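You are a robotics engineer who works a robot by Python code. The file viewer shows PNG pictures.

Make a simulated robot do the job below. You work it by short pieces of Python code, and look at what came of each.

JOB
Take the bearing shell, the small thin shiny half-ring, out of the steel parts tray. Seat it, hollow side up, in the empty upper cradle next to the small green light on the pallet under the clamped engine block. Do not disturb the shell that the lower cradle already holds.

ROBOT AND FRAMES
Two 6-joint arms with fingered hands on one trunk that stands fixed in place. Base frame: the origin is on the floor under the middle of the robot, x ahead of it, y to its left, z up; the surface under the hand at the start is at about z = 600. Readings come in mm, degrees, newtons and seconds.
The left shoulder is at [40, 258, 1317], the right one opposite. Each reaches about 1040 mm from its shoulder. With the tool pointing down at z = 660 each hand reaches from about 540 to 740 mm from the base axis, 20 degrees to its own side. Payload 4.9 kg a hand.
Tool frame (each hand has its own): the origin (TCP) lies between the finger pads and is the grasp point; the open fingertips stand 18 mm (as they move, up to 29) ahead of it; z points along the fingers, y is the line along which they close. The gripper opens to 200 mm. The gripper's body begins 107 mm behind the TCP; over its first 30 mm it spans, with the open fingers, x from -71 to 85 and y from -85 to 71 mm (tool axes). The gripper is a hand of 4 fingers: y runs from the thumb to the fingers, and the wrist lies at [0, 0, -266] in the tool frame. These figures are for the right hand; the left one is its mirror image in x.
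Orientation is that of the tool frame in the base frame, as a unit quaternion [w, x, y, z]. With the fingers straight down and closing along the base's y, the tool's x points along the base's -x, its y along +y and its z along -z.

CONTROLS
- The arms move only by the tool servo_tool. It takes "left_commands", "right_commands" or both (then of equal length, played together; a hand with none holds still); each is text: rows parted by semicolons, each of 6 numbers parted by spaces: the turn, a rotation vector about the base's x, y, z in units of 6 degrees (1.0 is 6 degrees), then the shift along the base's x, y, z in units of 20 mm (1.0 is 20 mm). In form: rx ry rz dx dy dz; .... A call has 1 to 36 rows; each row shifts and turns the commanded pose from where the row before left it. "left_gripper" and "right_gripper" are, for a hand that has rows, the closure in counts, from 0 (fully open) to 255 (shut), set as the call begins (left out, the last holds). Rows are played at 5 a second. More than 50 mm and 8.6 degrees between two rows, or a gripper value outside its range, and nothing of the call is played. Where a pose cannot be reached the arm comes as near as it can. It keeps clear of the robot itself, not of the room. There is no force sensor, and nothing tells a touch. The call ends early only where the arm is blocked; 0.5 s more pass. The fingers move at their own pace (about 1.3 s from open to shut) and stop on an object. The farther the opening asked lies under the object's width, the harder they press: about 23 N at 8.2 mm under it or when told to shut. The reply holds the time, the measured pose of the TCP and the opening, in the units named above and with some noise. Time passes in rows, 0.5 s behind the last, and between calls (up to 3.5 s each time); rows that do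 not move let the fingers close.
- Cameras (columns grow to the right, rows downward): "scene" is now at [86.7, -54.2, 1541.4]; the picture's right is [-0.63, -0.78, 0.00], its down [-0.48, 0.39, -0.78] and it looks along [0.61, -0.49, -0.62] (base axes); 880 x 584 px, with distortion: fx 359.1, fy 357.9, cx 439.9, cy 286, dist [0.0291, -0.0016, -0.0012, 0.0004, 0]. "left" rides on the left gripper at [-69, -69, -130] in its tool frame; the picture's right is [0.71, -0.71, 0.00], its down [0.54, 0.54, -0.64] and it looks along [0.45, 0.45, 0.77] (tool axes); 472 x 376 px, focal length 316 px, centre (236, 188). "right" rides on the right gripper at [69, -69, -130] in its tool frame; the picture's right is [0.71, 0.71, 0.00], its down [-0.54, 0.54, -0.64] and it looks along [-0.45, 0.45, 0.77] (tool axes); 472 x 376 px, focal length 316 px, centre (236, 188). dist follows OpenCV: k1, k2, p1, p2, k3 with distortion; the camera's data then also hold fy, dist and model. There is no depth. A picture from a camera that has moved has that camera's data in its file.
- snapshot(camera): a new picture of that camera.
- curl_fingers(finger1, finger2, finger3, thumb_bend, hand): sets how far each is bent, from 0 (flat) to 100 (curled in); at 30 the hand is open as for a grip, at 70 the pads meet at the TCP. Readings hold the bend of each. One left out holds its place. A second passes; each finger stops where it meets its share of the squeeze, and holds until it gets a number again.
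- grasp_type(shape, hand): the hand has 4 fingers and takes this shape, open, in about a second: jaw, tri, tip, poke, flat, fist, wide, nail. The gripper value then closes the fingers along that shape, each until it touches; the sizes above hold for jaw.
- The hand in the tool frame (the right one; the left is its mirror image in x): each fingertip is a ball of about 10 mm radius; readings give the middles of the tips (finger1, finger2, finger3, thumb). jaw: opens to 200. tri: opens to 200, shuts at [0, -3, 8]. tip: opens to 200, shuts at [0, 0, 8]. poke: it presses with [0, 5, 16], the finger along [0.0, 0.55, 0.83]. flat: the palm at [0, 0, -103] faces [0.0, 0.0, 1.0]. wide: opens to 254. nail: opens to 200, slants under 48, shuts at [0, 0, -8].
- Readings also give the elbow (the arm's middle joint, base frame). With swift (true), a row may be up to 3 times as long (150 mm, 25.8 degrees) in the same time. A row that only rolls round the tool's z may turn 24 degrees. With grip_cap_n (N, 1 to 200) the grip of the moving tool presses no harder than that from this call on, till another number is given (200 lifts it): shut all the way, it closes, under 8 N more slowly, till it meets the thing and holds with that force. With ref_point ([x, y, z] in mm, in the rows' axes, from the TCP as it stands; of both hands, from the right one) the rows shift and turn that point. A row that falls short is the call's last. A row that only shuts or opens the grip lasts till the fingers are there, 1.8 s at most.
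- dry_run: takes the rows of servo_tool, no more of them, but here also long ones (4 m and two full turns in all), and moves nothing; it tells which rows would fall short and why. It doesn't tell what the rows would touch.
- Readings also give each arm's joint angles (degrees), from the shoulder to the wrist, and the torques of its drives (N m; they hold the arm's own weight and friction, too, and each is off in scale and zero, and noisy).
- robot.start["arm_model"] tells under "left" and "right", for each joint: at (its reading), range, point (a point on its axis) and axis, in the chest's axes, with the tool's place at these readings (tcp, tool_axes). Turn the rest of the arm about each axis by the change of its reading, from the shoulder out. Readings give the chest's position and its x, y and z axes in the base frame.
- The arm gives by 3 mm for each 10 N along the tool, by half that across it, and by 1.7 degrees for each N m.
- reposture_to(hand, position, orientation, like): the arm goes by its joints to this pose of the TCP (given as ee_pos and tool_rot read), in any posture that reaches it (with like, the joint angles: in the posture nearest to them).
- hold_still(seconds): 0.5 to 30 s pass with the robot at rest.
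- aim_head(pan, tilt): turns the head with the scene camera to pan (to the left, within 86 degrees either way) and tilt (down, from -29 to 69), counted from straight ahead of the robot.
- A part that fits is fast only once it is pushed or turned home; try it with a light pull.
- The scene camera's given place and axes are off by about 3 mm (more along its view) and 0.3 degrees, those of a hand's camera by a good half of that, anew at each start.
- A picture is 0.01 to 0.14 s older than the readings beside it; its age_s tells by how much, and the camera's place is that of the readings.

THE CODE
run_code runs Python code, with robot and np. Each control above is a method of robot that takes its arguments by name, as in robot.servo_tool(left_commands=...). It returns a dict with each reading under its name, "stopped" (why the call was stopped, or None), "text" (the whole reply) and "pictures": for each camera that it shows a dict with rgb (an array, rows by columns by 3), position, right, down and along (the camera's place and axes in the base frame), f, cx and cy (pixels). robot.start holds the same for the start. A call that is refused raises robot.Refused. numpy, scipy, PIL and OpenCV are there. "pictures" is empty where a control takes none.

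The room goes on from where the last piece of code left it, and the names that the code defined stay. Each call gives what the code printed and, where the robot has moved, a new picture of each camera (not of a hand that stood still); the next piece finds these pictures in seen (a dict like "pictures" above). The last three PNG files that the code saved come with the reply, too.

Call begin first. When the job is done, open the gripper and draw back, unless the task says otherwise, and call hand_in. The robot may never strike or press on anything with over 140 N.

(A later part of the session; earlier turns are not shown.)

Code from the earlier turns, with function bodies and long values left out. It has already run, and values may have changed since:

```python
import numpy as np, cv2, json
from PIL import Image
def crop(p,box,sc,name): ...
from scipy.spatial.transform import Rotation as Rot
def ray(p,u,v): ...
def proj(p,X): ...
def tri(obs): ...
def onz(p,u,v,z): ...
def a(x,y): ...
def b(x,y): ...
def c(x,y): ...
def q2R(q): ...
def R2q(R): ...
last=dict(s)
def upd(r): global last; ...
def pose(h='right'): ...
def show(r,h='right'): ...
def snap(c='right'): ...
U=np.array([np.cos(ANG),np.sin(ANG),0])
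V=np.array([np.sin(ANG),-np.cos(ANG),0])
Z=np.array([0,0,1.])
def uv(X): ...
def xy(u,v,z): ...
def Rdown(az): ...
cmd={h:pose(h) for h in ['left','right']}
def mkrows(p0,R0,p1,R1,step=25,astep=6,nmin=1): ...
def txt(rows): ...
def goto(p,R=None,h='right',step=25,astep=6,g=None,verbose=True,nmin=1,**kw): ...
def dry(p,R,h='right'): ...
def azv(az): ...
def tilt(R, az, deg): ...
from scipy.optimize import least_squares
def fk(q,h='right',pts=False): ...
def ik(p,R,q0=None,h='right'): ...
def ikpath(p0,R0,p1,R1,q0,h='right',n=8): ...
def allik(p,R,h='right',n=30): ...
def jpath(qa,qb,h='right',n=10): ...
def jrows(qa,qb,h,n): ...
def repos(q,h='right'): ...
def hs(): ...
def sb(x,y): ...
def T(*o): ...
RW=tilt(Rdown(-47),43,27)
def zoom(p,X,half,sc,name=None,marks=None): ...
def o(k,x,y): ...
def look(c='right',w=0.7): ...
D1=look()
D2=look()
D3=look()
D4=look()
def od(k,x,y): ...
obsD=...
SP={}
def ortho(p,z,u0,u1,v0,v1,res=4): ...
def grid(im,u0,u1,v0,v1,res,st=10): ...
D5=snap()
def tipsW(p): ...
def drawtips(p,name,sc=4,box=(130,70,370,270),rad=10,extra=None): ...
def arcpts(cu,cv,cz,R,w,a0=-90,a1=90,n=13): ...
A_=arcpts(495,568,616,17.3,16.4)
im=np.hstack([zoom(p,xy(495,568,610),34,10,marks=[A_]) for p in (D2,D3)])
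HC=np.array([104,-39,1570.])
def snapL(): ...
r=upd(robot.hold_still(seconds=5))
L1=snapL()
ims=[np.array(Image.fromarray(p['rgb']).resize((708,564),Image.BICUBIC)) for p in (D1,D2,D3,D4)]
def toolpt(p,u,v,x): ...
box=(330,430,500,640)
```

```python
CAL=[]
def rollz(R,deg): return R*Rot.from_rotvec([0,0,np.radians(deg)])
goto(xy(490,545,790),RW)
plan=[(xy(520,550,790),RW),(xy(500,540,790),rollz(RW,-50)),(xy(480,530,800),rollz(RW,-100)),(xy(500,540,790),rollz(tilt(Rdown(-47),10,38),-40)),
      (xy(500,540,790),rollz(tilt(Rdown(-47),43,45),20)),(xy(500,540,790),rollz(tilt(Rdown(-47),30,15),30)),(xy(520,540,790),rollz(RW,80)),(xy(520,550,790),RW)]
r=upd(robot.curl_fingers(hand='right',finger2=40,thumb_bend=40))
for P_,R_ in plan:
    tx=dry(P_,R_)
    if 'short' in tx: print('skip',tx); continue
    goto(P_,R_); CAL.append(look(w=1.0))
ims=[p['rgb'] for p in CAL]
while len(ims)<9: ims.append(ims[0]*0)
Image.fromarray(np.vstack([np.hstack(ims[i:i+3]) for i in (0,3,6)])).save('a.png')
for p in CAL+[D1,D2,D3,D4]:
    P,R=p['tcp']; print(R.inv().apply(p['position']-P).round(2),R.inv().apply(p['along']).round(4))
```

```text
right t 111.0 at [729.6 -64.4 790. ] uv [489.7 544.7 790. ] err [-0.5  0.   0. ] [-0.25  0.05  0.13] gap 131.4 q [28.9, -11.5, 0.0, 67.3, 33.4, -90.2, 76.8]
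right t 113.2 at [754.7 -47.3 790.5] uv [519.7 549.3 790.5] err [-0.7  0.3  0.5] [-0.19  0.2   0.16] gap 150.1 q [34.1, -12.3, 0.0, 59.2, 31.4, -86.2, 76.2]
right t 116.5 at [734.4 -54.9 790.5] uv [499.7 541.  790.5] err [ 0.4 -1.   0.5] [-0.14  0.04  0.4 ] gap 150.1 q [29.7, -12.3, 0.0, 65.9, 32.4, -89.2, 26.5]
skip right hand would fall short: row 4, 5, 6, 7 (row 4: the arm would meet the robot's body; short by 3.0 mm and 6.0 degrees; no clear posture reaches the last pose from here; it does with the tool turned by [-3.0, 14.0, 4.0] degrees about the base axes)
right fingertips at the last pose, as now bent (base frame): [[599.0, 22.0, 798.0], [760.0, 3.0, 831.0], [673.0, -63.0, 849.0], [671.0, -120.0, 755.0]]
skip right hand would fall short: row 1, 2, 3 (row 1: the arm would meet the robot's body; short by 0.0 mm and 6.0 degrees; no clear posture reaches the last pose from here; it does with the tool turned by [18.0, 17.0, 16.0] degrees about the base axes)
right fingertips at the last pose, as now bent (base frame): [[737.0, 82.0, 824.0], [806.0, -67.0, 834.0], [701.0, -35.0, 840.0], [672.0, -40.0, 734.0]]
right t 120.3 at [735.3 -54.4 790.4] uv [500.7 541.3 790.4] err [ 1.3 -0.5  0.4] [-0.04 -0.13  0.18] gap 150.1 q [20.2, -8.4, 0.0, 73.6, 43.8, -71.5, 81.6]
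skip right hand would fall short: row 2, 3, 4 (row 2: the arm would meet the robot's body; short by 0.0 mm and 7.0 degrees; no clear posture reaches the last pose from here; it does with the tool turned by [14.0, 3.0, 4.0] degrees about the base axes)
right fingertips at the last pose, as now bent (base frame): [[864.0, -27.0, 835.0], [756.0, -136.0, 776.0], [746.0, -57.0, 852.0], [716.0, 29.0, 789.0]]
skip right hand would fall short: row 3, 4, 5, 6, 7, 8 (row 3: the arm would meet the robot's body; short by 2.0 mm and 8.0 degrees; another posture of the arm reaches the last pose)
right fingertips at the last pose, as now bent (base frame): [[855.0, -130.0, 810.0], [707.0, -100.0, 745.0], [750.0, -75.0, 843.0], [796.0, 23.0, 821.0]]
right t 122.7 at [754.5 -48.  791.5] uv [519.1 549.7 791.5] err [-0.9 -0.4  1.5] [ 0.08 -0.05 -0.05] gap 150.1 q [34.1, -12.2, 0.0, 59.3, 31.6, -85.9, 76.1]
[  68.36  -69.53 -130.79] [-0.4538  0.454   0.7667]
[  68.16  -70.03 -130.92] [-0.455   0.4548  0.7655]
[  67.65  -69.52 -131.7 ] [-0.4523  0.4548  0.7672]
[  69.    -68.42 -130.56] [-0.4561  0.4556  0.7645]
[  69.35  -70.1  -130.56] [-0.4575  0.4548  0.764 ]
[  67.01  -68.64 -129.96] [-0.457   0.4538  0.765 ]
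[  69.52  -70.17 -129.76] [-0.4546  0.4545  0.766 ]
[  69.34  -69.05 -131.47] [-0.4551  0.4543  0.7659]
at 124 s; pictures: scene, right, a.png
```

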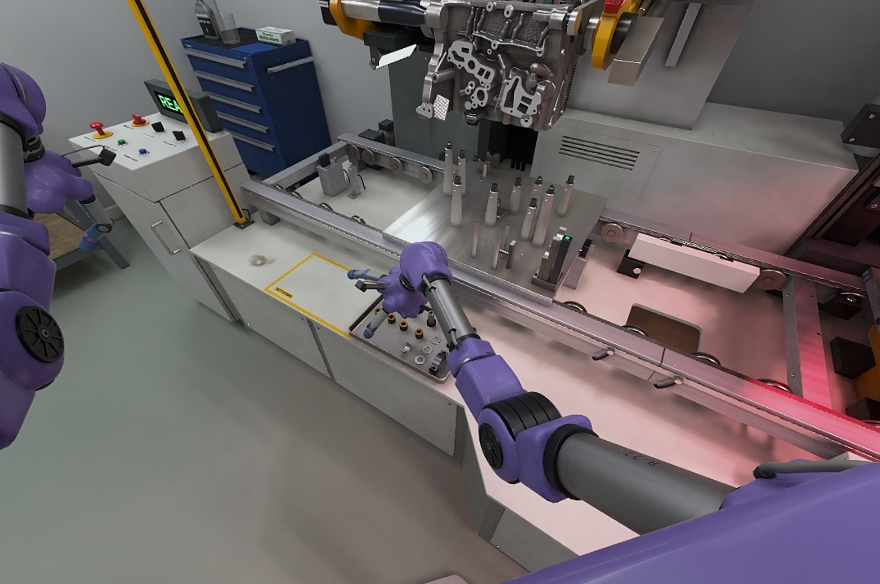

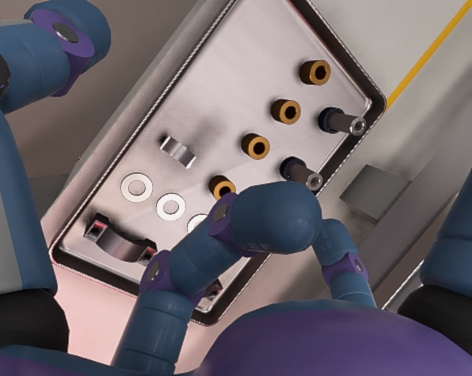

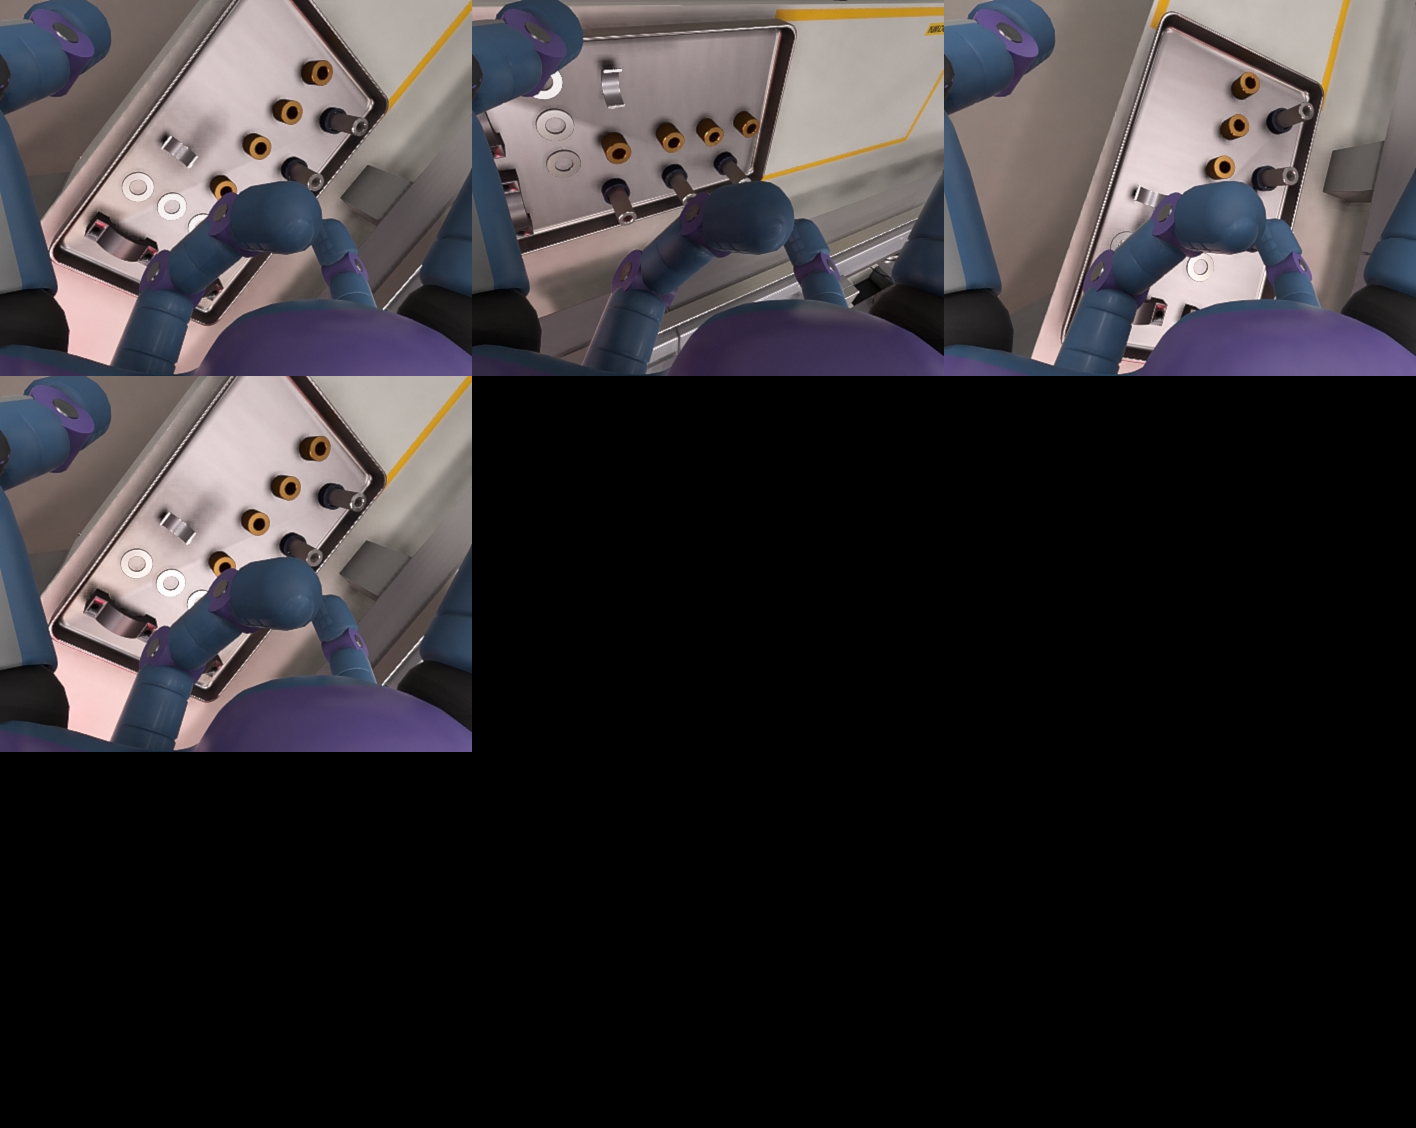

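```python
goto(xy(440,560,770),RW); CAL.append(look(w=1.0))
plan=[(xy(440,560,770),rollz(RW,-45)),(xy(440,560,780),rollz(RW,-90)),(xy(440,560,770),rollz(tilt(Rdown(-47),10,35),-30)),(xy(440,560,770),RW),
      (xy(470,560,770),rollz(tilt(Rdown(-47),43,45),0)),(xy(470,560,770),rollz(RW,45)),(xy(480,560,770),rollz(RW,85)),(xy(470,560,770),RW),(xy(450,560,750),tilt(Rdown(-47),30,12)),(xy(470,560,760),RW)]
for P_,R_ in plan:
    tx=dry(P_,R_)
    if 'short' in tx: print('skip',tx[:150]); continue
    goto(P_,R_); CAL.append(look(w=1.0))
ims=[p['rgb'] for p in CAL[4:]]
while len(ims)<12: ims.append(ims[0]*0)
Image.fromarray(np.vstack([np.hstack(ims[i:i+3]) for i in (0,3,6,9)])).save('a.png')
```

```text
right t 124.9 at [ 705.4 -110.7  769.8] uv [440.4 562.  769.8] err [ 1.7 -1.2 -0.2] [ 0.2  -0.28 -0.13] gap 150.1 q [23.4, -7.2, 0.0, 73.5, 38.3, -91.1, 75.1]
right t 127.8 at [ 703.8 -111.3  770. ] uv [438.8 561.4 770. ] err [ 0.1 -1.8  0. ] [-0.22  0.03  0.13] gap 150.1 q [23.4, -7.3, 0.0, 73.6, 38.1, -91.6, 30.1]
right t 131.0 at [ 705.1 -109.3  779.1] uv [441.1 560.8 779.1] err [ 1.4  0.2 -0.9] [-0.02 -0.07 -0.18] gap 150.1 q [23.6, -7.4, 0.0, 74.8, 38.7, -93.3, -13.6]
skip right hand would fall short: row 4, 5, 6, 7, 8 (row 4: the arm would meet the robot's body; short by 1.0 mm and 7.0 degrees; no clear posture reaches 
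right t 135.3 at [ 705.5 -109.4  769.3] uv [441.4 561.2 769.3] err [ 1.8  0.1 -0.7] [-0.23 -0.18 -0.12] gap 150.1 q [23.5, -7.4, 0.0, 73.4, 37.9, -91.3, 75.3]
right t 137.4 at [727.3 -90.3 769.7] uv [470.3 562.1 769.7] err [ 1.6 -1.3 -0.3] [-0.22  0.44  0.04] gap 150.1 q [19.0, -4.4, 0.0, 73.2, 48.1, -71.0, 59.6]
right t 140.9 at [726.6 -89.7 769.9] uv [470.2 561.1 769.9] err [ 0.9 -0.7 -0.1] [-0.35  0.03 -0.18] gap 150.1 q [27.6, -9.0, 0.0, 67.0, 35.1, -88.2, 119.7]
right t 143.6 at [731.5 -82.5 770.9] uv [478.7 559.2 770.9] err [-1.5 -0.3  0.9] [ 0.06  0.33 -0.25] gap 150.1 q [29.1, -9.4, 0.0, 64.7, 34.6, -87.3, 160.0]
right t 148.1 at [725.3 -91.3 769.5] uv [468.2 561.4 769.5] err [-0.4 -2.3 -0.5] [-0.08  0.12 -0.16] gap 150.1 q [27.6, -8.8, 0.0, 67.1, 35.5, -88.5, 74.8]
right t 150.1 at [ 710.5 -103.4  749.9] uv [449.1 560.2 749.9] err [-0.5 -0.7 -0.1] [ 0.07  0.33 -0.06] gap 150.1 q [33.4, -11.8, 0.0, 57.7, 24.7, -97.1, 82.5]
right t 152.2 at [725.2 -90.8 758.3] uv [468.5 561.  758.3] err [-0.5 -1.8 -1.7] [-0.15  0.   -0.23] gap 150.1 q [27.3, -8.7, 0.0, 65.9, 34.8, -86.4, 73.8]
at 153 s; pictures: scene, right, a.png
```

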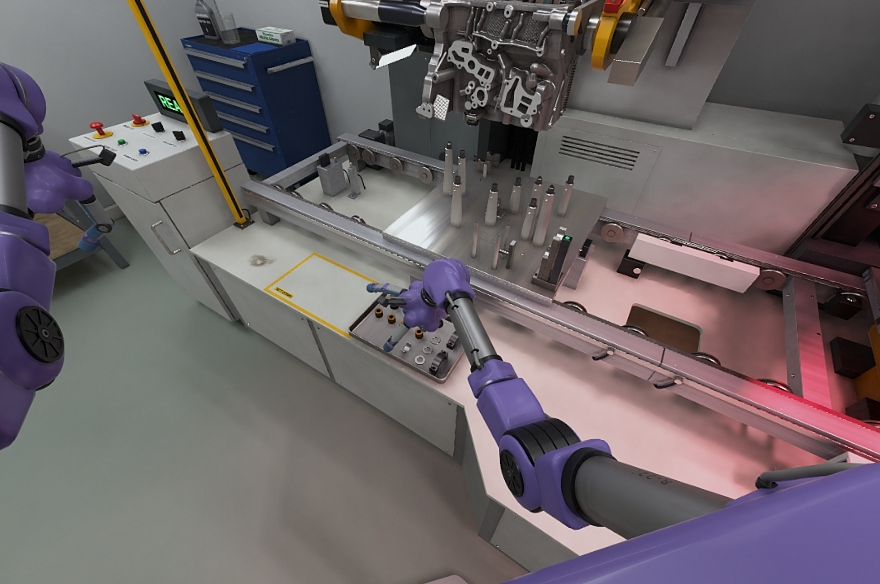

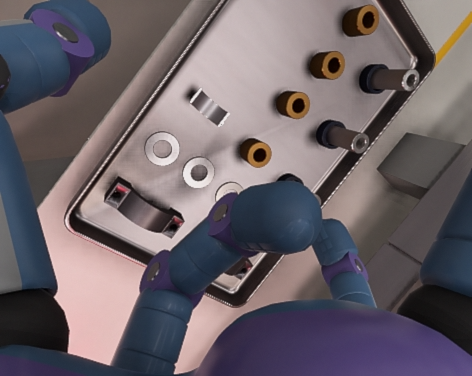

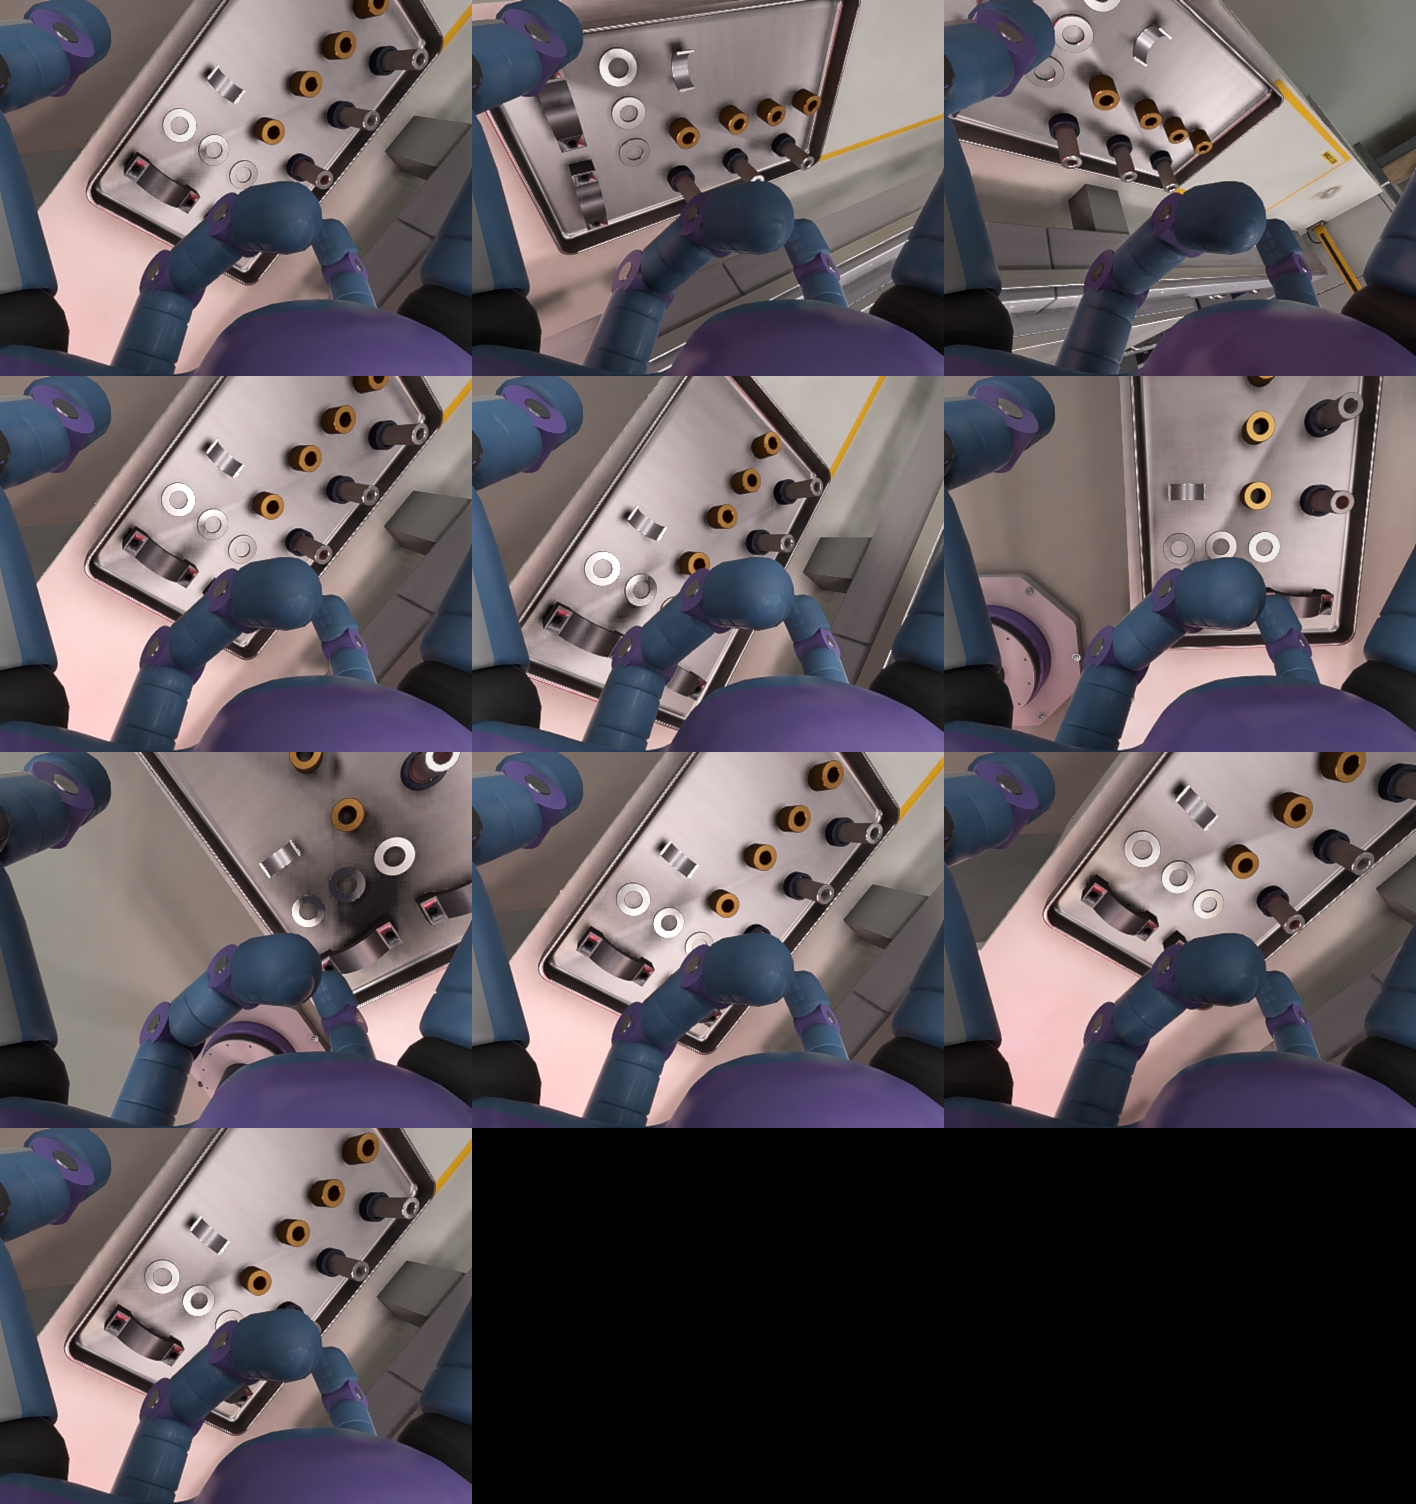

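```python
from scipy.ndimage import map_coordinates
BU=[(492.4,636.3),(554.2,635.1),(596,636),(645,638)]
def samp(p,X,img):
    m=proj(p,X)-.5; return map_coordinates(img,[m[:,1],m[:,0]],order=1,mode='nearest')
def findhole(p,u,v,z=619):
    img=p['rgb'][...,0].astype(float)-0.7*p['rgb'][...,2].astype(float)
    th=np.linspace(0,2*np.pi,36,endpoint=False); D=np.outer(np.cos(th),U)+np.outer(np.sin(th),V)
    c=proj(p,xy(u,v,z))[0]
    if not(14<c[0]<458 and 14<c[1]<362): return None
    best=(-1e9,)
    for du in np.arange(-7,7.1,1):
        for dv in np.arange(-7,7.1,1):
            C=xy(u+du,v+dv,z); sc=np.mean(np.minimum(samp(p,C+9*D,img),100)-samp(p,C+4.5*D,img))
            if sc>best[0]:best=(sc,C)
    C=best[1]; rs=np.arange(3,10,.1)
    for it in range(3):
        R_=[]
        for d in D:
            pr=samp(p,C+np.outer(rs,d),img); lo,hi=pr[:8].mean(),pr[-10:].mean(); k=np.argmax(pr>(lo+hi)/2); R_.append(rs[k])
        R_=np.array(R_); A=np.c_[np.cos(th),np.sin(th),np.ones(36)]
        sol=least_squares(lambda x:A@x-R_,[0,0,6.5],loss='soft_l1',f_scale=.3).x; C=C+sol[0]*U+sol[1]*V
    return C,best[0],sol[2],np.median(np.abs(A@sol-R_))
views=CAL+[D1,D2,D3,D4]; OB=[]
for i,p in enumerate(views):
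    line=''
    for j,(u,v) in enumerate(BU):
        f=findhole(p,u,v)
        if f and f[1]>30 and f[3]<.35 and 5.5<f[2]<8: OB.append((i,j,proj(p,f[0])[0])); line+=f' {j}:{uv(f[0])[:2]} r{f[2]:.1f}'
    print(i,line)
```

```text
0  1:[553.1 635.5] r7.0 2:[605.6 637.9] r6.9
1  0:[489.6 638.7] r6.9 1:[551.9 637.7] r6.7 2:[604.1 640.1] r6.6
2  1:[554.7 636.1] r6.9
3  1:[551.6 636. ] r7.0 2:[604.2 638.4] r6.9
4  0:[493.5 638.4] r7.0 1:[555.9 637.4] r7.0
5  0:[491.7 637.3] r6.8 1:[553.8 636. ] r6.6 2:[606.  638.3] r6.5
6  0:[492.5 639. ] r6.8 1:[554.7 637.9] r6.6
7  0:[493.3 635.1] r7.0 1:[555.6 634.1] r7.0
8  0:[494.1 637. ] r6.6 1:[556.2 636.5] r6.9
9  0:[493.1 635.9] r7.2 1:[555.8 634.9] r7.2
10  0:[493.1 636.2] r7.3
11  0:[492.7 636.7] r7.0 1:[555.1 635.5] r7.0
12  0:[491.2 637.2] r7.1 1:[553.4 636.3] r7.1 2:[605.9 638.9] r7.0
13  0:[493.1 636.7] r7.1 1:[555.2 635.6] r7.0
14  0:[491.4 637. ] r7.0 1:[553.9 636.1] r7.1
15  0:[492.2 637.4] r6.9 1:[554.8 636.7] r7.0
16  1:[553.9 635.6] r6.9 2:[606.6 638.5] r7.1
17  1:[554.8 636.5] r7.1
at 153 s; pictures: none, as the robot has not moved
```

```python
cmds=[(xy(520,550,790),RW),(xy(500,540,790),rollz(RW,-50)),(xy(500,540,790),rollz(tilt(Rdown(-47),43,45),20)),(xy(520,550,790),RW),(xy(440,560,770),RW)]+[plan[i] for i in (0,1,3,4,5,6,7,8,9)]+\
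 [(xy(483,560,730),RW),(xy(410,545,715),RW),(xy(535,565,715),tilt(Rdown(-47),43,30)),(xy(483,570,685),RW)]
print(len(cmds),len(views))
def camRP(p): return np.array(p['position'],float),Rot.from_matrix(np.stack([p['right'],p['down'],p['along']],1))
rel=[(p['tcp'][1].inv().apply(camRP(p)[0]-p['tcp'][0]),p['tcp'][1].inv()*camRP(p)[1]) for p in views]
cp0=np.mean([r_[0] for r_ in rel],0); cR0=Rot.concatenate([r_[1] for r_ in rel]).mean(); print(cp0,np.std([r_[0] for r_ in rel],0),cR0.as_matrix().round(4))
def tcp_from_cam(p):
    P,R=camRP(p); Rt=R*cR0.inv(); return P-Rt.apply(cp0),Rt
def avgpose(L): return np.mean([l[0] for l in L],0),Rot.concatenate([l[1] for l in L]).mean()
def mkcam(p,P,R,x):
    Rc=(R*cR0*Rot.from_rotvec(np.radians(x[3:6]))).as_matrix()
    return {**p,'position':P+R.apply(cp0+x[:3]),'right':Rc[:,0],'down':Rc[:,1],'along':Rc[:,2]}
src={'cmd':cmds,'tcp':[p['tcp'] for p in views],'cam':[tcp_from_cam(p) for p in views]}
src['avg']=[avgpose([src[k][i] for k in ('cmd','tcp','cam')]) for i in range(len(views))]
src['tc']=[avgpose([src[k][i] for k in ('tcp','cam')]) for i in range(len(views))]
for nm,PS in src.items():
    def f(x):
        cams=[mkcam(p,*PS[i],x) for i,p in enumerate(views)]
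        return np.r_[np.concatenate([proj(cams[i],x[6+3*j:9+3*j])[0]-m for i,j,m in OB]),x[:3]/2,x[3:6]/.2]
    x0=np.r_[np.zeros(6),np.concatenate([xy(u,v,619) for u,v in [(492.4,636.3),(554.2,635.1),(605,638)]])]
    o_=least_squares(f,x0); print(nm,'rms',np.sqrt(np.mean(o_.fun[:-6]**2)).round(2),o_.x[:6].round(2),[uv(o_.x[6+3*j:9+3*j]) for j in range(3)])
```

```text
18 18
[  68.95128928  -69.32726344 -130.47743797] [0.92783679 0.74179577 0.86285097] [[ 7.068e-01 -5.416e-01 -4.550e-01]
 [ 7.074e-01  5.413e-01  4.545e-01]
 [ 2.000e-04 -6.431e-01  7.658e-01]]
cmd rms 0.79 [-0.94  2.92  2.11 -0.06  0.09  0.05] [array([492.7, 635.1, 625.5]), array([552.6, 633.6, 626.6]), array([603.4, 636.4, 627.1])]
tcp rms 0.55 [-0.69  2.98  1.45 -0.03  0.01  0.11] [array([491.3, 634.8, 627.5]), array([552.2, 634.8, 625.9]), array([603.2, 637.1, 626.1])]
cam rms 0.68 [-0.27  1.72 -1.35 -0.07  0.13  0.  ] [array([490.9, 636.3, 626. ]), array([552.2, 635.6, 625.6]), array([603.4, 638.1, 625.4])]
avg rms 0.45 [-0.65  2.58  0.75 -0.05  0.08  0.05] [array([491.6, 635.4, 626.4]), array([552.3, 634.6, 626.1]), array([603.3, 637.2, 626.3])]
tc rms 0.46 [-0.5   2.38  0.06 -0.05  0.07  0.05] [array([491.1, 635.5, 626.8]), array([552.1, 635.2, 625.8]), array([603.3, 637.6, 625.8])]
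at 153 s; pictures: none, as the robot has not moved
```

```python
OB2=list(OB); names=['b0','b1','b2','N+','N-','F+','F-','w']
for j,k in enumerate(['N+','N-','F+','F-']):
    for i,v_ in obsD[k].items(): OB2.append((13+i,3+j,np.array(od(i,*v_)[1:])))
for i,m in enumerate([(125+258/8,146+181/8),(196+256/8,93+181/8),(80+256/8,207+173/8),(118+258/8,158+167/8)]): OB2.append((14+i,7,np.array(m)))
def BA(views,PS,OB,X0,mount=None,st=.5,sr=.08,spx=.2):
    nv=len(views);npnt=len(X0)
    def cams(x):
        mt=x[:6] if mount is None else mount
        return [mkcam(p,PS[i][0]+x[6+6*i:9+6*i],Rot.from_rotvec(np.radians(x[9+6*i:12+6*i]))*PS[i][1],mt) for i,p in enumerate(views)]
    def f(x):
        cs=cams(x); X=x[6+6*nv:].reshape(-1,3); d=x[6:6+6*nv].reshape(-1,6)
        return np.r_[np.concatenate([proj(cs[i],X[j])[0]-m for i,j,m in OB])/spx,x[:3]/1.5,x[3:6]/.17,(d[:,:3]/st).ravel(),(d[:,3:]/sr).ravel()]
    o_=least_squares(f,np.r_[np.zeros(6+6*nv),np.ravel(X0)],max_nfev=12)
    sd=np.sqrt(np.diag(np.linalg.inv(o_.jac.T@o_.jac)))
    print('px rms',(np.sqrt(np.mean(o_.fun[:2*len(OB)]**2))*spx).round(2),'mount',o_.x[:6].round(2),'sd',sd[:6].round(2))
    return o_.x[:6],o_.x[6+6*nv:].reshape(-1,3),sd[6+6*nv:].reshape(-1,3),cams(o_.x)
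X0=[xy(491.6,635.4,626),xy(552.3,634.6,626),xy(603.3,637.2,626)]+[SP[k] for k in ['N+','N-','F+','F-']]+[xy(436.6,559.2,603)]
MT,XS,sdS,camsS=BA(views,src['avg'],OB2,X0)
for n_,X,sd in zip(names,XS,sdS): print(n_,uv(X),sd.round(1))
```

```text
px rms 0.09 mount [-0.22  2.54  0.49 -0.09  0.02  0.06] sd [0.66 0.72 0.97 0.11 0.12 0.12]
b0 [491.4 635.4 626.5] [0.6 0.4 1.2]
b1 [552.1 634.5 626.6] [0.7 0.4 1.2]
b2 [603.1 637.  626.7] [0.9 0.5 1.3]
N+ [502.9 552.1 621.4] [0.5 0.5 1.3]
N- [487.1 552.7 619.5] [0.5 0.5 1.3]
F+ [502.8 586.1 621. ] [0.5 0.4 1.2]
F- [487.1 586.3 620.9] [0.5 0.4 1.3]
w [437.8 560.9 607.7] [0.5 0.5 1.4]
at 153 s; pictures: none, as the robot has not moved
```

```python
def fix(p,cm=None):
    L=[p['tcp'],tcp_from_cam(p)]+([cm] if cm is not None else [])
    P,R=avgpose(L); q_=mkcam(p,P,R,MT); q_['tcp']=(P,R); return q_
def look2(w=0.7): return fix(look(w=w),cmd['right'])
ZT=RW.as_matrix()[:,2]
def ball(u,v,z,R=None):
    R=RW if R is None else R
    return xy(u,v,z)-8*R.as_matrix()[:,2]
r=upd(robot.servo_tool(right_commands='0 0 0 0 0 0',grip_cap_n=5)); show(r)
r=upd(robot.curl_fingers(hand='right',finger2=62,thumb_bend=62)); r=upd(robot.hold_still(seconds=3)); show(r)
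print(dry(ball(495,571,620),RW))
goto(ball(495,571,680),RW)
goto(ball(495,571,648),RW,step=8)
E1=look2(); show(last)
print(uv(tipsW(E1)[1]),uv(tipsW(E1)[3]))
drawtips(E1,'a.png',6,box=(120,60,320,240),extra=XS[3:7])
```

```text
t 153.5 stopped None pos [725.1, -90.9, 758.1] rot [-0.084, 0.906, 0.355, 0.217] gap 150.2 bend [0.0, 40.0, 100.0, 41.0]
  tips [[139.0, 0.0, -10.2], [-0.4, 85.7, 8.8], [26.0, 0.3, -56.4], [0.2, -85.4, 8.1]]
  q [27.3, -8.7, 0.0, 65.9, 34.8, -86.4, 73.8] elbow [238.7, -200.1, 1005.8] tau [30.11, -6.94, 1.65, 17.35, 0.77, 0.81, -0.05]
t 157.8 stopped None pos [725.1, -90.9, 758.1] rot [-0.084, 0.906, 0.355, 0.217] gap 130.0 bend [0.0, 52.0, 100.0, 62.0]
  tips [[139.0, 0.0, -10.2], [-0.6, 54.6, 11.7], [26.0, 0.3, -56.4], [-0.6, -32.0, 9.2]]
  q [27.3, -8.7, 0.0, 65.9, 34.8, -86.4, 73.8] elbow [238.7, -200.1, 1005.8] tau [29.93, -6.54, 1.57, 17.31, 0.74, 0.84, -0.05]
every row is in reach
right fingertips at the last pose, as now bent (base frame): [[837.0, -2.0, 699.0], [789.0, -119.0, 616.0], [747.0, -85.0, 689.0], [730.0, -57.0, 618.0]]
right t 159.3 at [748.4 -85.7 685. ] uv [488.9 573.1 685. ] err [-0.4 -3.2 -2.1] [-0.27  0.31 -0.2 ] gap 129.5 q [35.1, -7.7, 0.0, 43.3, 31.1, -68.4, 64.6]
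right t 160.6 at [746.9 -84.5 652.9] uv [488.6 571.2 652.9] err [-1.9 -2.  -2.2] [-0.04  0.26 -0.02] gap 129.5 q [38.5, -7.3, 0.0, 32.7, 30.2, -59.9, 59.9]
t 161.3 stopped None pos [746.9, -84.5, 653.0] rot [-0.086, 0.905, 0.356, 0.215] gap 129.2 bend [0.0, 62.0, 100.0, 62.0]
  tips [[139.0, 0.0, -10.2], [-0.3, 29.5, 7.7], [26.0, 0.3, -56.4], [0.3, -28.4, 7.3]]
  q [38.5, -7.3, 0.0, 32.8, 30.1, -60.0, 59.9] elbow [297.9, -213.0, 1046.9] tau [32.93, -6.31, 1.56, 15.96, 0.7, 0.74, -0.05]
[492.7 600.7 647.4] [493.1 542.8 648.1]
at 161 s; pictures: scene, right, a.png
```

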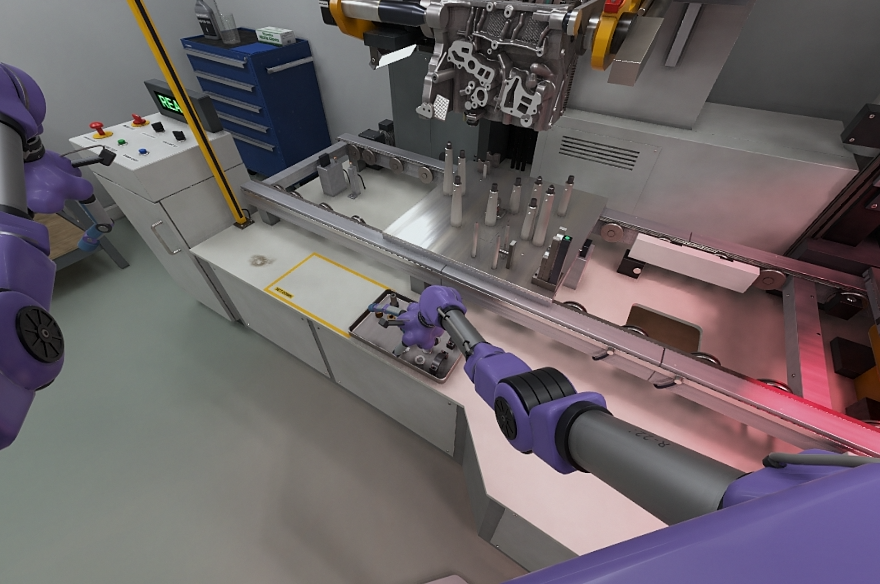

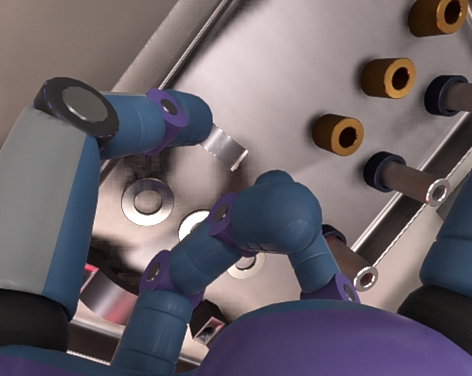

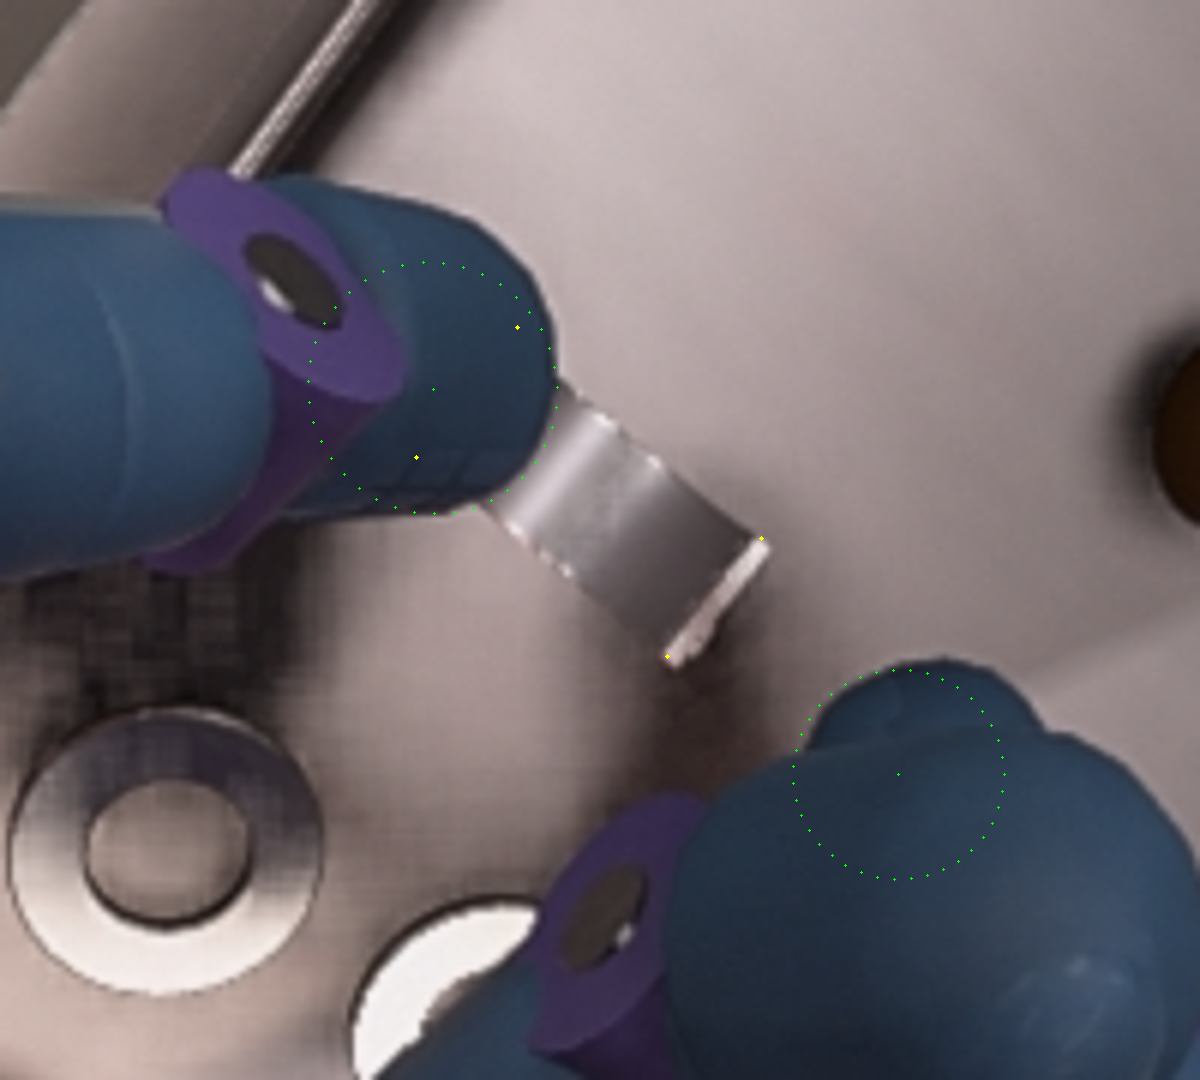

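```python
goto(ball(495.5,570,634),RW,step=5)
E2=look2(); show(last)
print(uv(tipsW(E2)[1]),uv(tipsW(E2)[3]),'cam',uv(E2['position']))
for j,(u,v) in enumerate([(552.1,634.5),(603.1,637.0)]):
    f=findhole(E2,u,v,626.6); print(f and uv(f[0]))
box=(460,530,505,625)
Image.fromarray(np.hstack([grid(ortho(E2,z,*box,res=8),*box,8) for z in (621,634)])).save('a.png')
```

```text
right t 162.4 at [748.  -83.4 640.2] uv [490.2 571.1 640.2] err [-0.5 -2.  -0.9] [-0.04  0.26 -0.02] gap 128.6 q [41.5, -7.2, 0.0, 25.3, 29.8, -54.7, 56.9]
t 163.1 stopped None pos [747.8, -83.4, 639.9] rot [-0.086, 0.905, 0.356, 0.215] gap 127.6 bend [0.0, 62.0, 100.0, 63.0]
  tips [[139.0, 0.0, -10.2], [-0.3, 29.5, 7.7], [26.0, 0.3, -56.4], [0.4, -23.0, 1.4]]
  q [41.5, -7.2, 0.0, 25.4, 29.8, -54.8, 57.0] elbow [306.1, -209.4, 1057.0] tau [33.39, -5.58, 1.61, 15.4, 0.66, 0.73, -0.03]
[493.8 600.2 633.3] [491.6 547.7 639.3] cam [493.3 504.1 787.4]
[552.3 636.1 626.6]
[603.8 638.8 626.6]
at 163 s; pictures: scene, right, a.png
```

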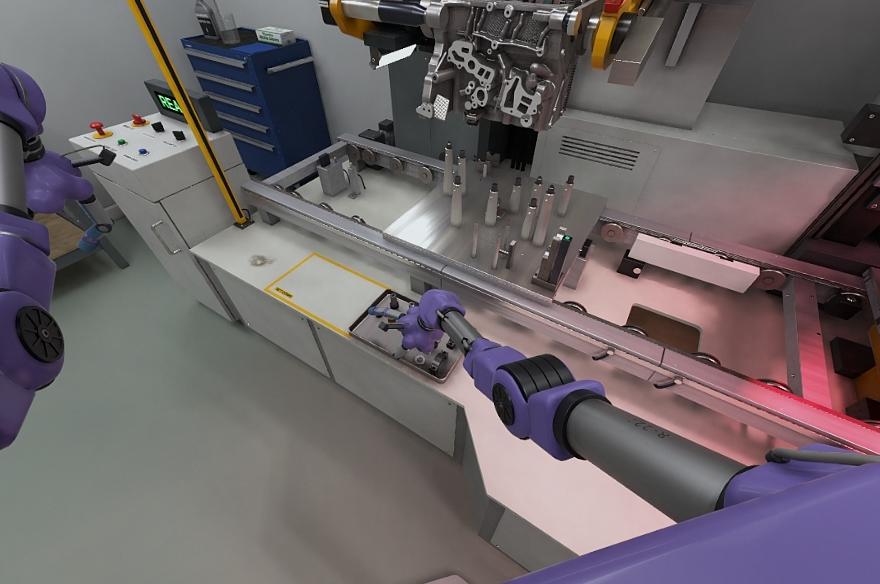

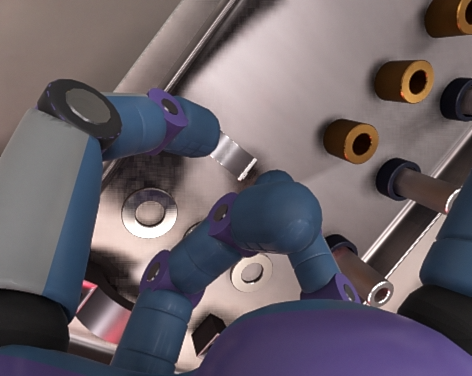

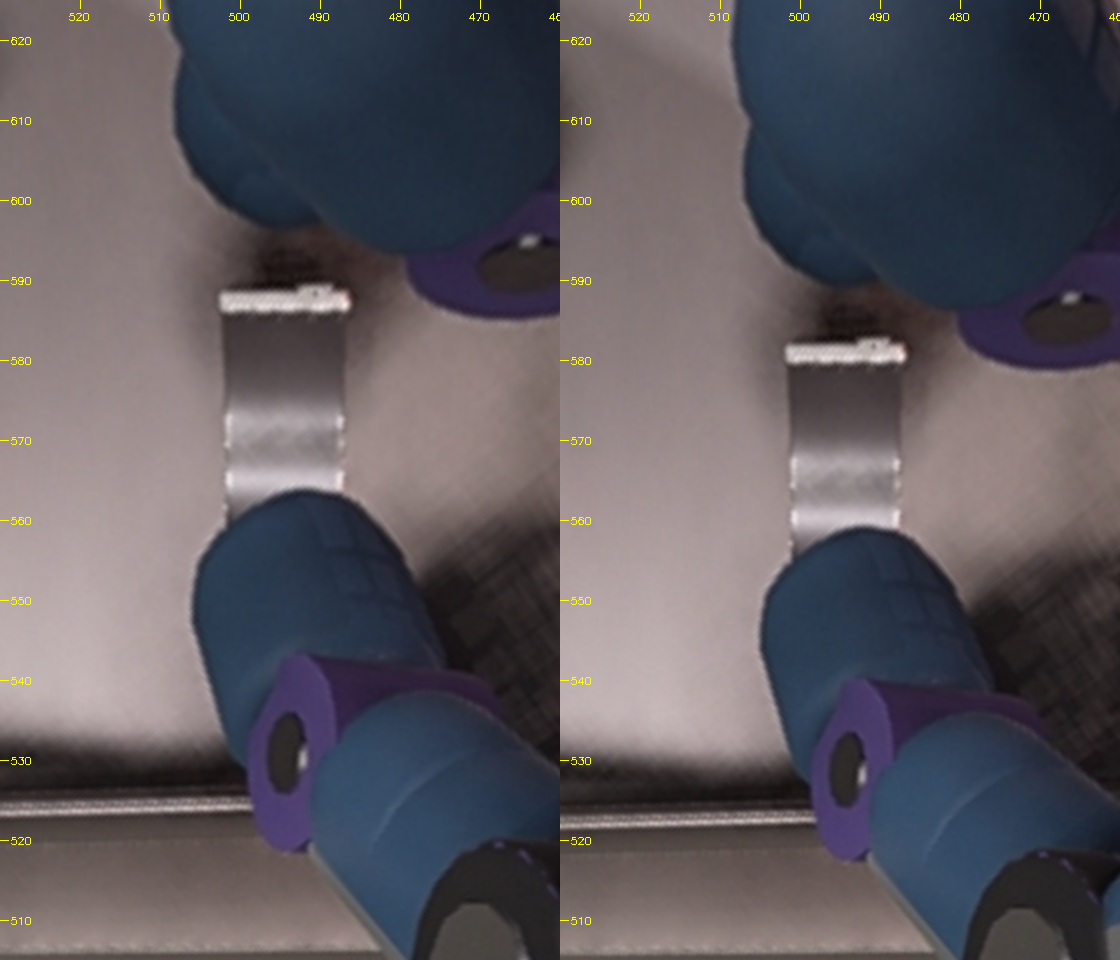

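```python
for k in range(2):
    r=upd(robot.hold_still(seconds=1)); print(r['t'],r['right_fingertips'],r['right_bend'],r['right_joint torques'])
E2b=look2()
goto(ball(495.5,570,650),RW,step=5); print(last['right_fingertips'],last['right_bend'])
for k in range(3):
    r=upd(robot.hold_still(seconds=1)); print(r['t'],r['right_fingertips'],r['right_bend'],r['right_joint torques'])
E3=look2()
Image.fromarray(np.hstack([drawtips(p,None,4,box=(130,60,310,240)) for p in (E2b,E3)])).save('a.png')
```

```text
164.1 [[139.0, 0.0, -10.2], [-0.3, 29.5, 7.7], [26.0, 0.3, -56.4], [-0.5, -22.1, 0.3]] [0.0, 62.0, 100.0, 62.0] [33.75, -5.62, 1.67, 15.33, 0.7, 0.71, -0.04]
165.1 [[139.0, 0.0, -10.2], [-0.3, 29.5, 7.7], [26.0, 0.3, -56.4], [-0.3, -21.8, -0.3]] [0.0, 62.0, 100.0, 62.0] [33.66, -5.38, 1.58, 15.16, 0.67, 0.71, -0.06]
right t 167.2 at [747.6 -83.  655.2] uv [490.2 570.6 655.2] err [-0.9 -1.6 -1.9] [-0.04  0.26 -0.02] gap 127.1 q [38.2, -7.5, 0.0, 33.5, 30.0, -60.5, 60.3]
[[139.0, 0.0, -10.2], [-0.3, 29.5, 7.7], [26.0, 0.3, -56.4], [-0.6, -21.0, -0.2]] [0.0, 62.0, 100.0, 63.0]
168.2 [[139.0, 0.0, -10.2], [-0.3, 29.5, 7.7], [26.0, 0.3, -56.4], [0.6, -21.7, 0.8]] [0.0, 62.0, 100.0, 62.0] [33.16, -5.68, 1.67, 15.96, 0.67, 0.74, -0.04]
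169.2 [[139.0, 0.0, -10.2], [-0.3, 29.5, 7.7], [26.0, 0.3, -56.4], [-0.1, -21.4, -1.1]] [0.0, 62.0, 100.0, 61.0] [33.17, -5.9, 1.56, 15.94, 0.68, 0.77, -0.06]
170.2 [[139.0, 0.0, -10.2], [-0.3, 29.5, 7.7], [26.0, 0.3, -56.4], [-0.3, -22.5, 0.6]] [0.0, 62.0, 100.0, 63.0] [33.19, -5.81, 1.63, 15.8, 0.67, 0.75, -0.06]
at 171 s; pictures: scene, right, a.png
```

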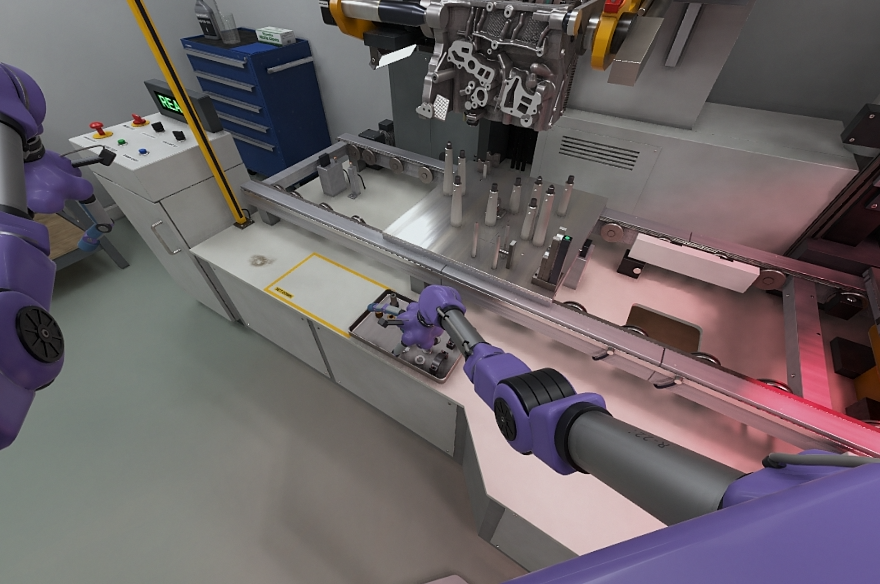

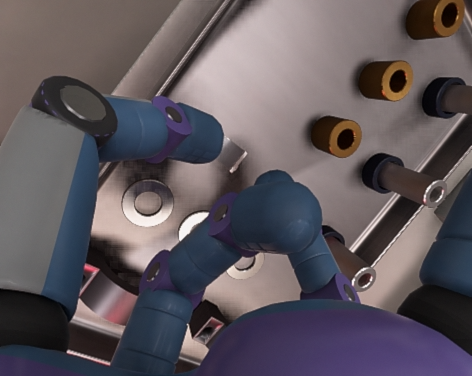

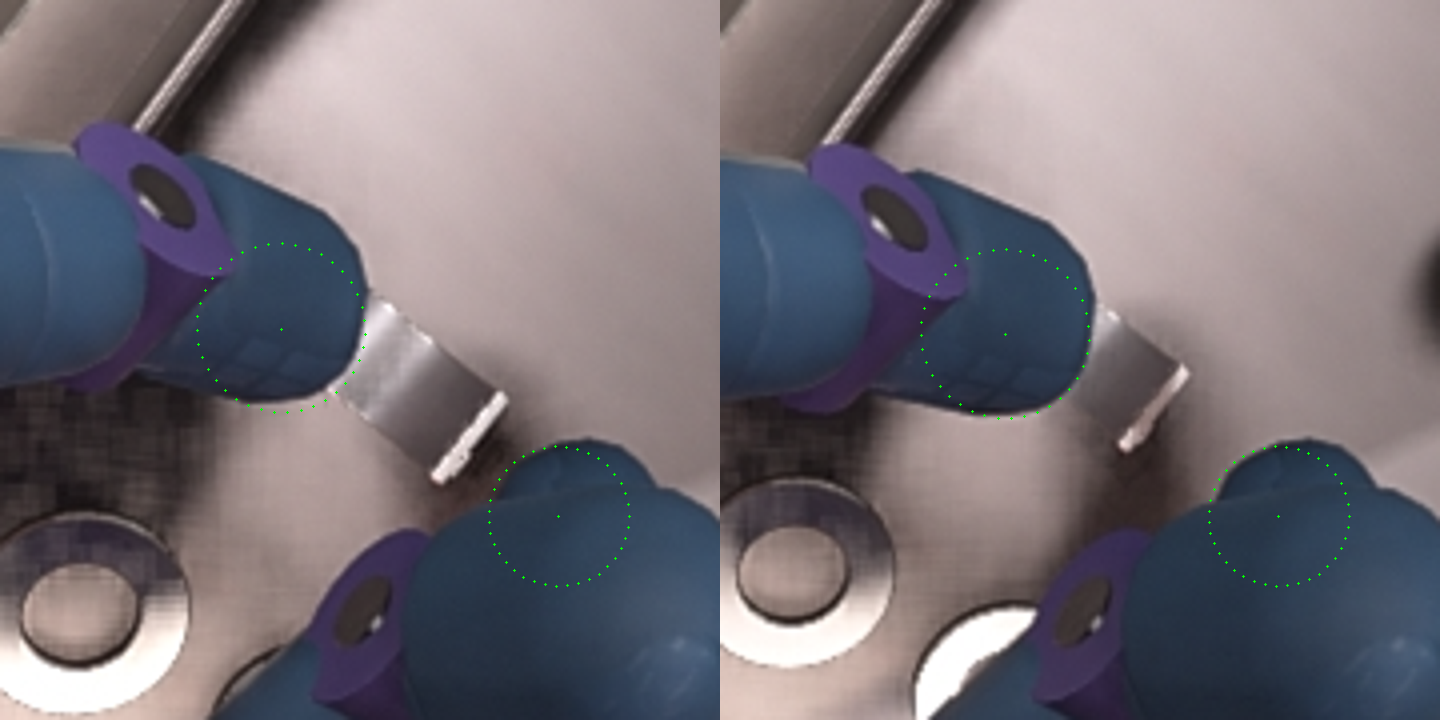

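```python
goto(ball(495.5,570,690),RW,step=10)
def watch(n=4,dt=1):
    for k in range(n):
        r=upd(robot.hold_still(seconds=dt)); print('   ',r['t'],r['right_fingertips'][1],r['right_fingertips'][3],r['right_bend'])
def curl(**k):
    r=upd(robot.curl_fingers(hand='right',**k)); print(k,r['t'],r['right_fingertips'][1],r['right_fingertips'][3],r['right_bend'],r['stopped'])
curl(finger2=58,thumb_bend=58); watch(3)
curl(finger2=62,thumb_bend=62); watch(5)
curl(finger2=66,thumb_bend=66); watch(5)
curl(finger2=58,thumb_bend=58); watch(3)
```

```text
right t 172.2 at [747.5 -82.7 696.3] uv [490.3 570.3 696.3] err [-1.  -1.3 -0.8] [-0.04  0.26 -0.02] gap 127.4 q [34.5, -8.1, 0.0, 45.8, 31.1, -70.6, 66.0]
{'finger2': 58, 'thumb_bend': 58} 173.5 [0.6, 35.6, 8.5] [0.5, -31.3, -0.3] [0.0, 60.0, 100.0, 59.0] None
    174.5 [0.1, 40.4, 8.6] [0.6, -38.3, 4.1] [0.0, 58.0, 100.0, 57.0]
    175.5 [0.6, 42.4, 7.4] [-0.4, -42.2, 8.4] [0.0, 57.0, 100.0, 57.0]
    176.5 [0.6, 42.4, 7.4] [-0.4, -42.2, 8.4] [0.0, 57.0, 100.0, 57.0]
{'finger2': 62, 'thumb_bend': 62} 177.8 [0.5, 37.9, 9.4] [-0.1, -33.4, 9.3] [0.0, 58.0, 100.0, 61.0] None
    178.8 [-1.0, 31.1, 8.5] [-0.4, -30.3, 8.1] [0.0, 62.0, 100.0, 62.0]
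    179.8 [0.1, 29.6, 8.0] [-0.4, -30.3, 8.1] [0.0, 62.0, 100.0, 62.0]
    180.8 [0.1, 29.6, 8.0] [-0.4, -30.3, 8.1] [0.0, 62.0, 100.0, 62.0]
    181.8 [0.1, 29.6, 8.0] [-0.4, -30.3, 8.1] [0.0, 62.0, 100.0, 62.0]
    182.8 [0.1, 29.6, 8.0] [-0.4, -30.3, 8.1] [0.0, 62.0, 100.0, 62.0]
{'finger2': 66, 'thumb_bend': 66} 184.0 [-0.9, 25.3, 8.4] [0.2, -19.6, 8.0] [0.0, 64.0, 100.0, 68.0] None
    185.0 [0.3, 20.8, 8.6] [0.0, -14.7, 5.1] [0.0, 65.0, 100.0, 66.0]
    186.0 [0.2, 20.2, 9.9] [-0.3, -14.5, 4.5] [0.0, 66.0, 100.0, 66.0]
    187.0 [0.2, 20.2, 9.9] [-0.3, -14.5, 4.5] [0.0, 66.0, 100.0, 66.0]
    188.0 [0.2, 20.2, 9.9] [-0.3, -14.5, 4.5] [0.0, 66.0, 100.0, 66.0]
    189.0 [0.2, 20.2, 9.9] [-0.3, -14.5, 4.5] [0.0, 66.0, 100.0, 66.0]
{'finger2': 58, 'thumb_bend': 58} 190.2 [-0.3, 24.9, 8.5] [-0.4, -24.2, 3.6] [0.0, 64.0, 100.0, 63.0] None
    191.2 [-0.1, 29.2, 8.2] [0.4, -32.8, 3.9] [0.0, 62.0, 100.0, 59.0]
    192.2 [-0.2, 34.4, 8.2] [-0.1, -41.2, 8.0] [0.0, 60.0, 100.0, 57.0]
    193.2 [0.2, 38.3, 8.5] [-0.1, -41.2, 8.0] [0.0, 58.0, 100.0, 57.0]
at 193 s; pictures: scene, right
```

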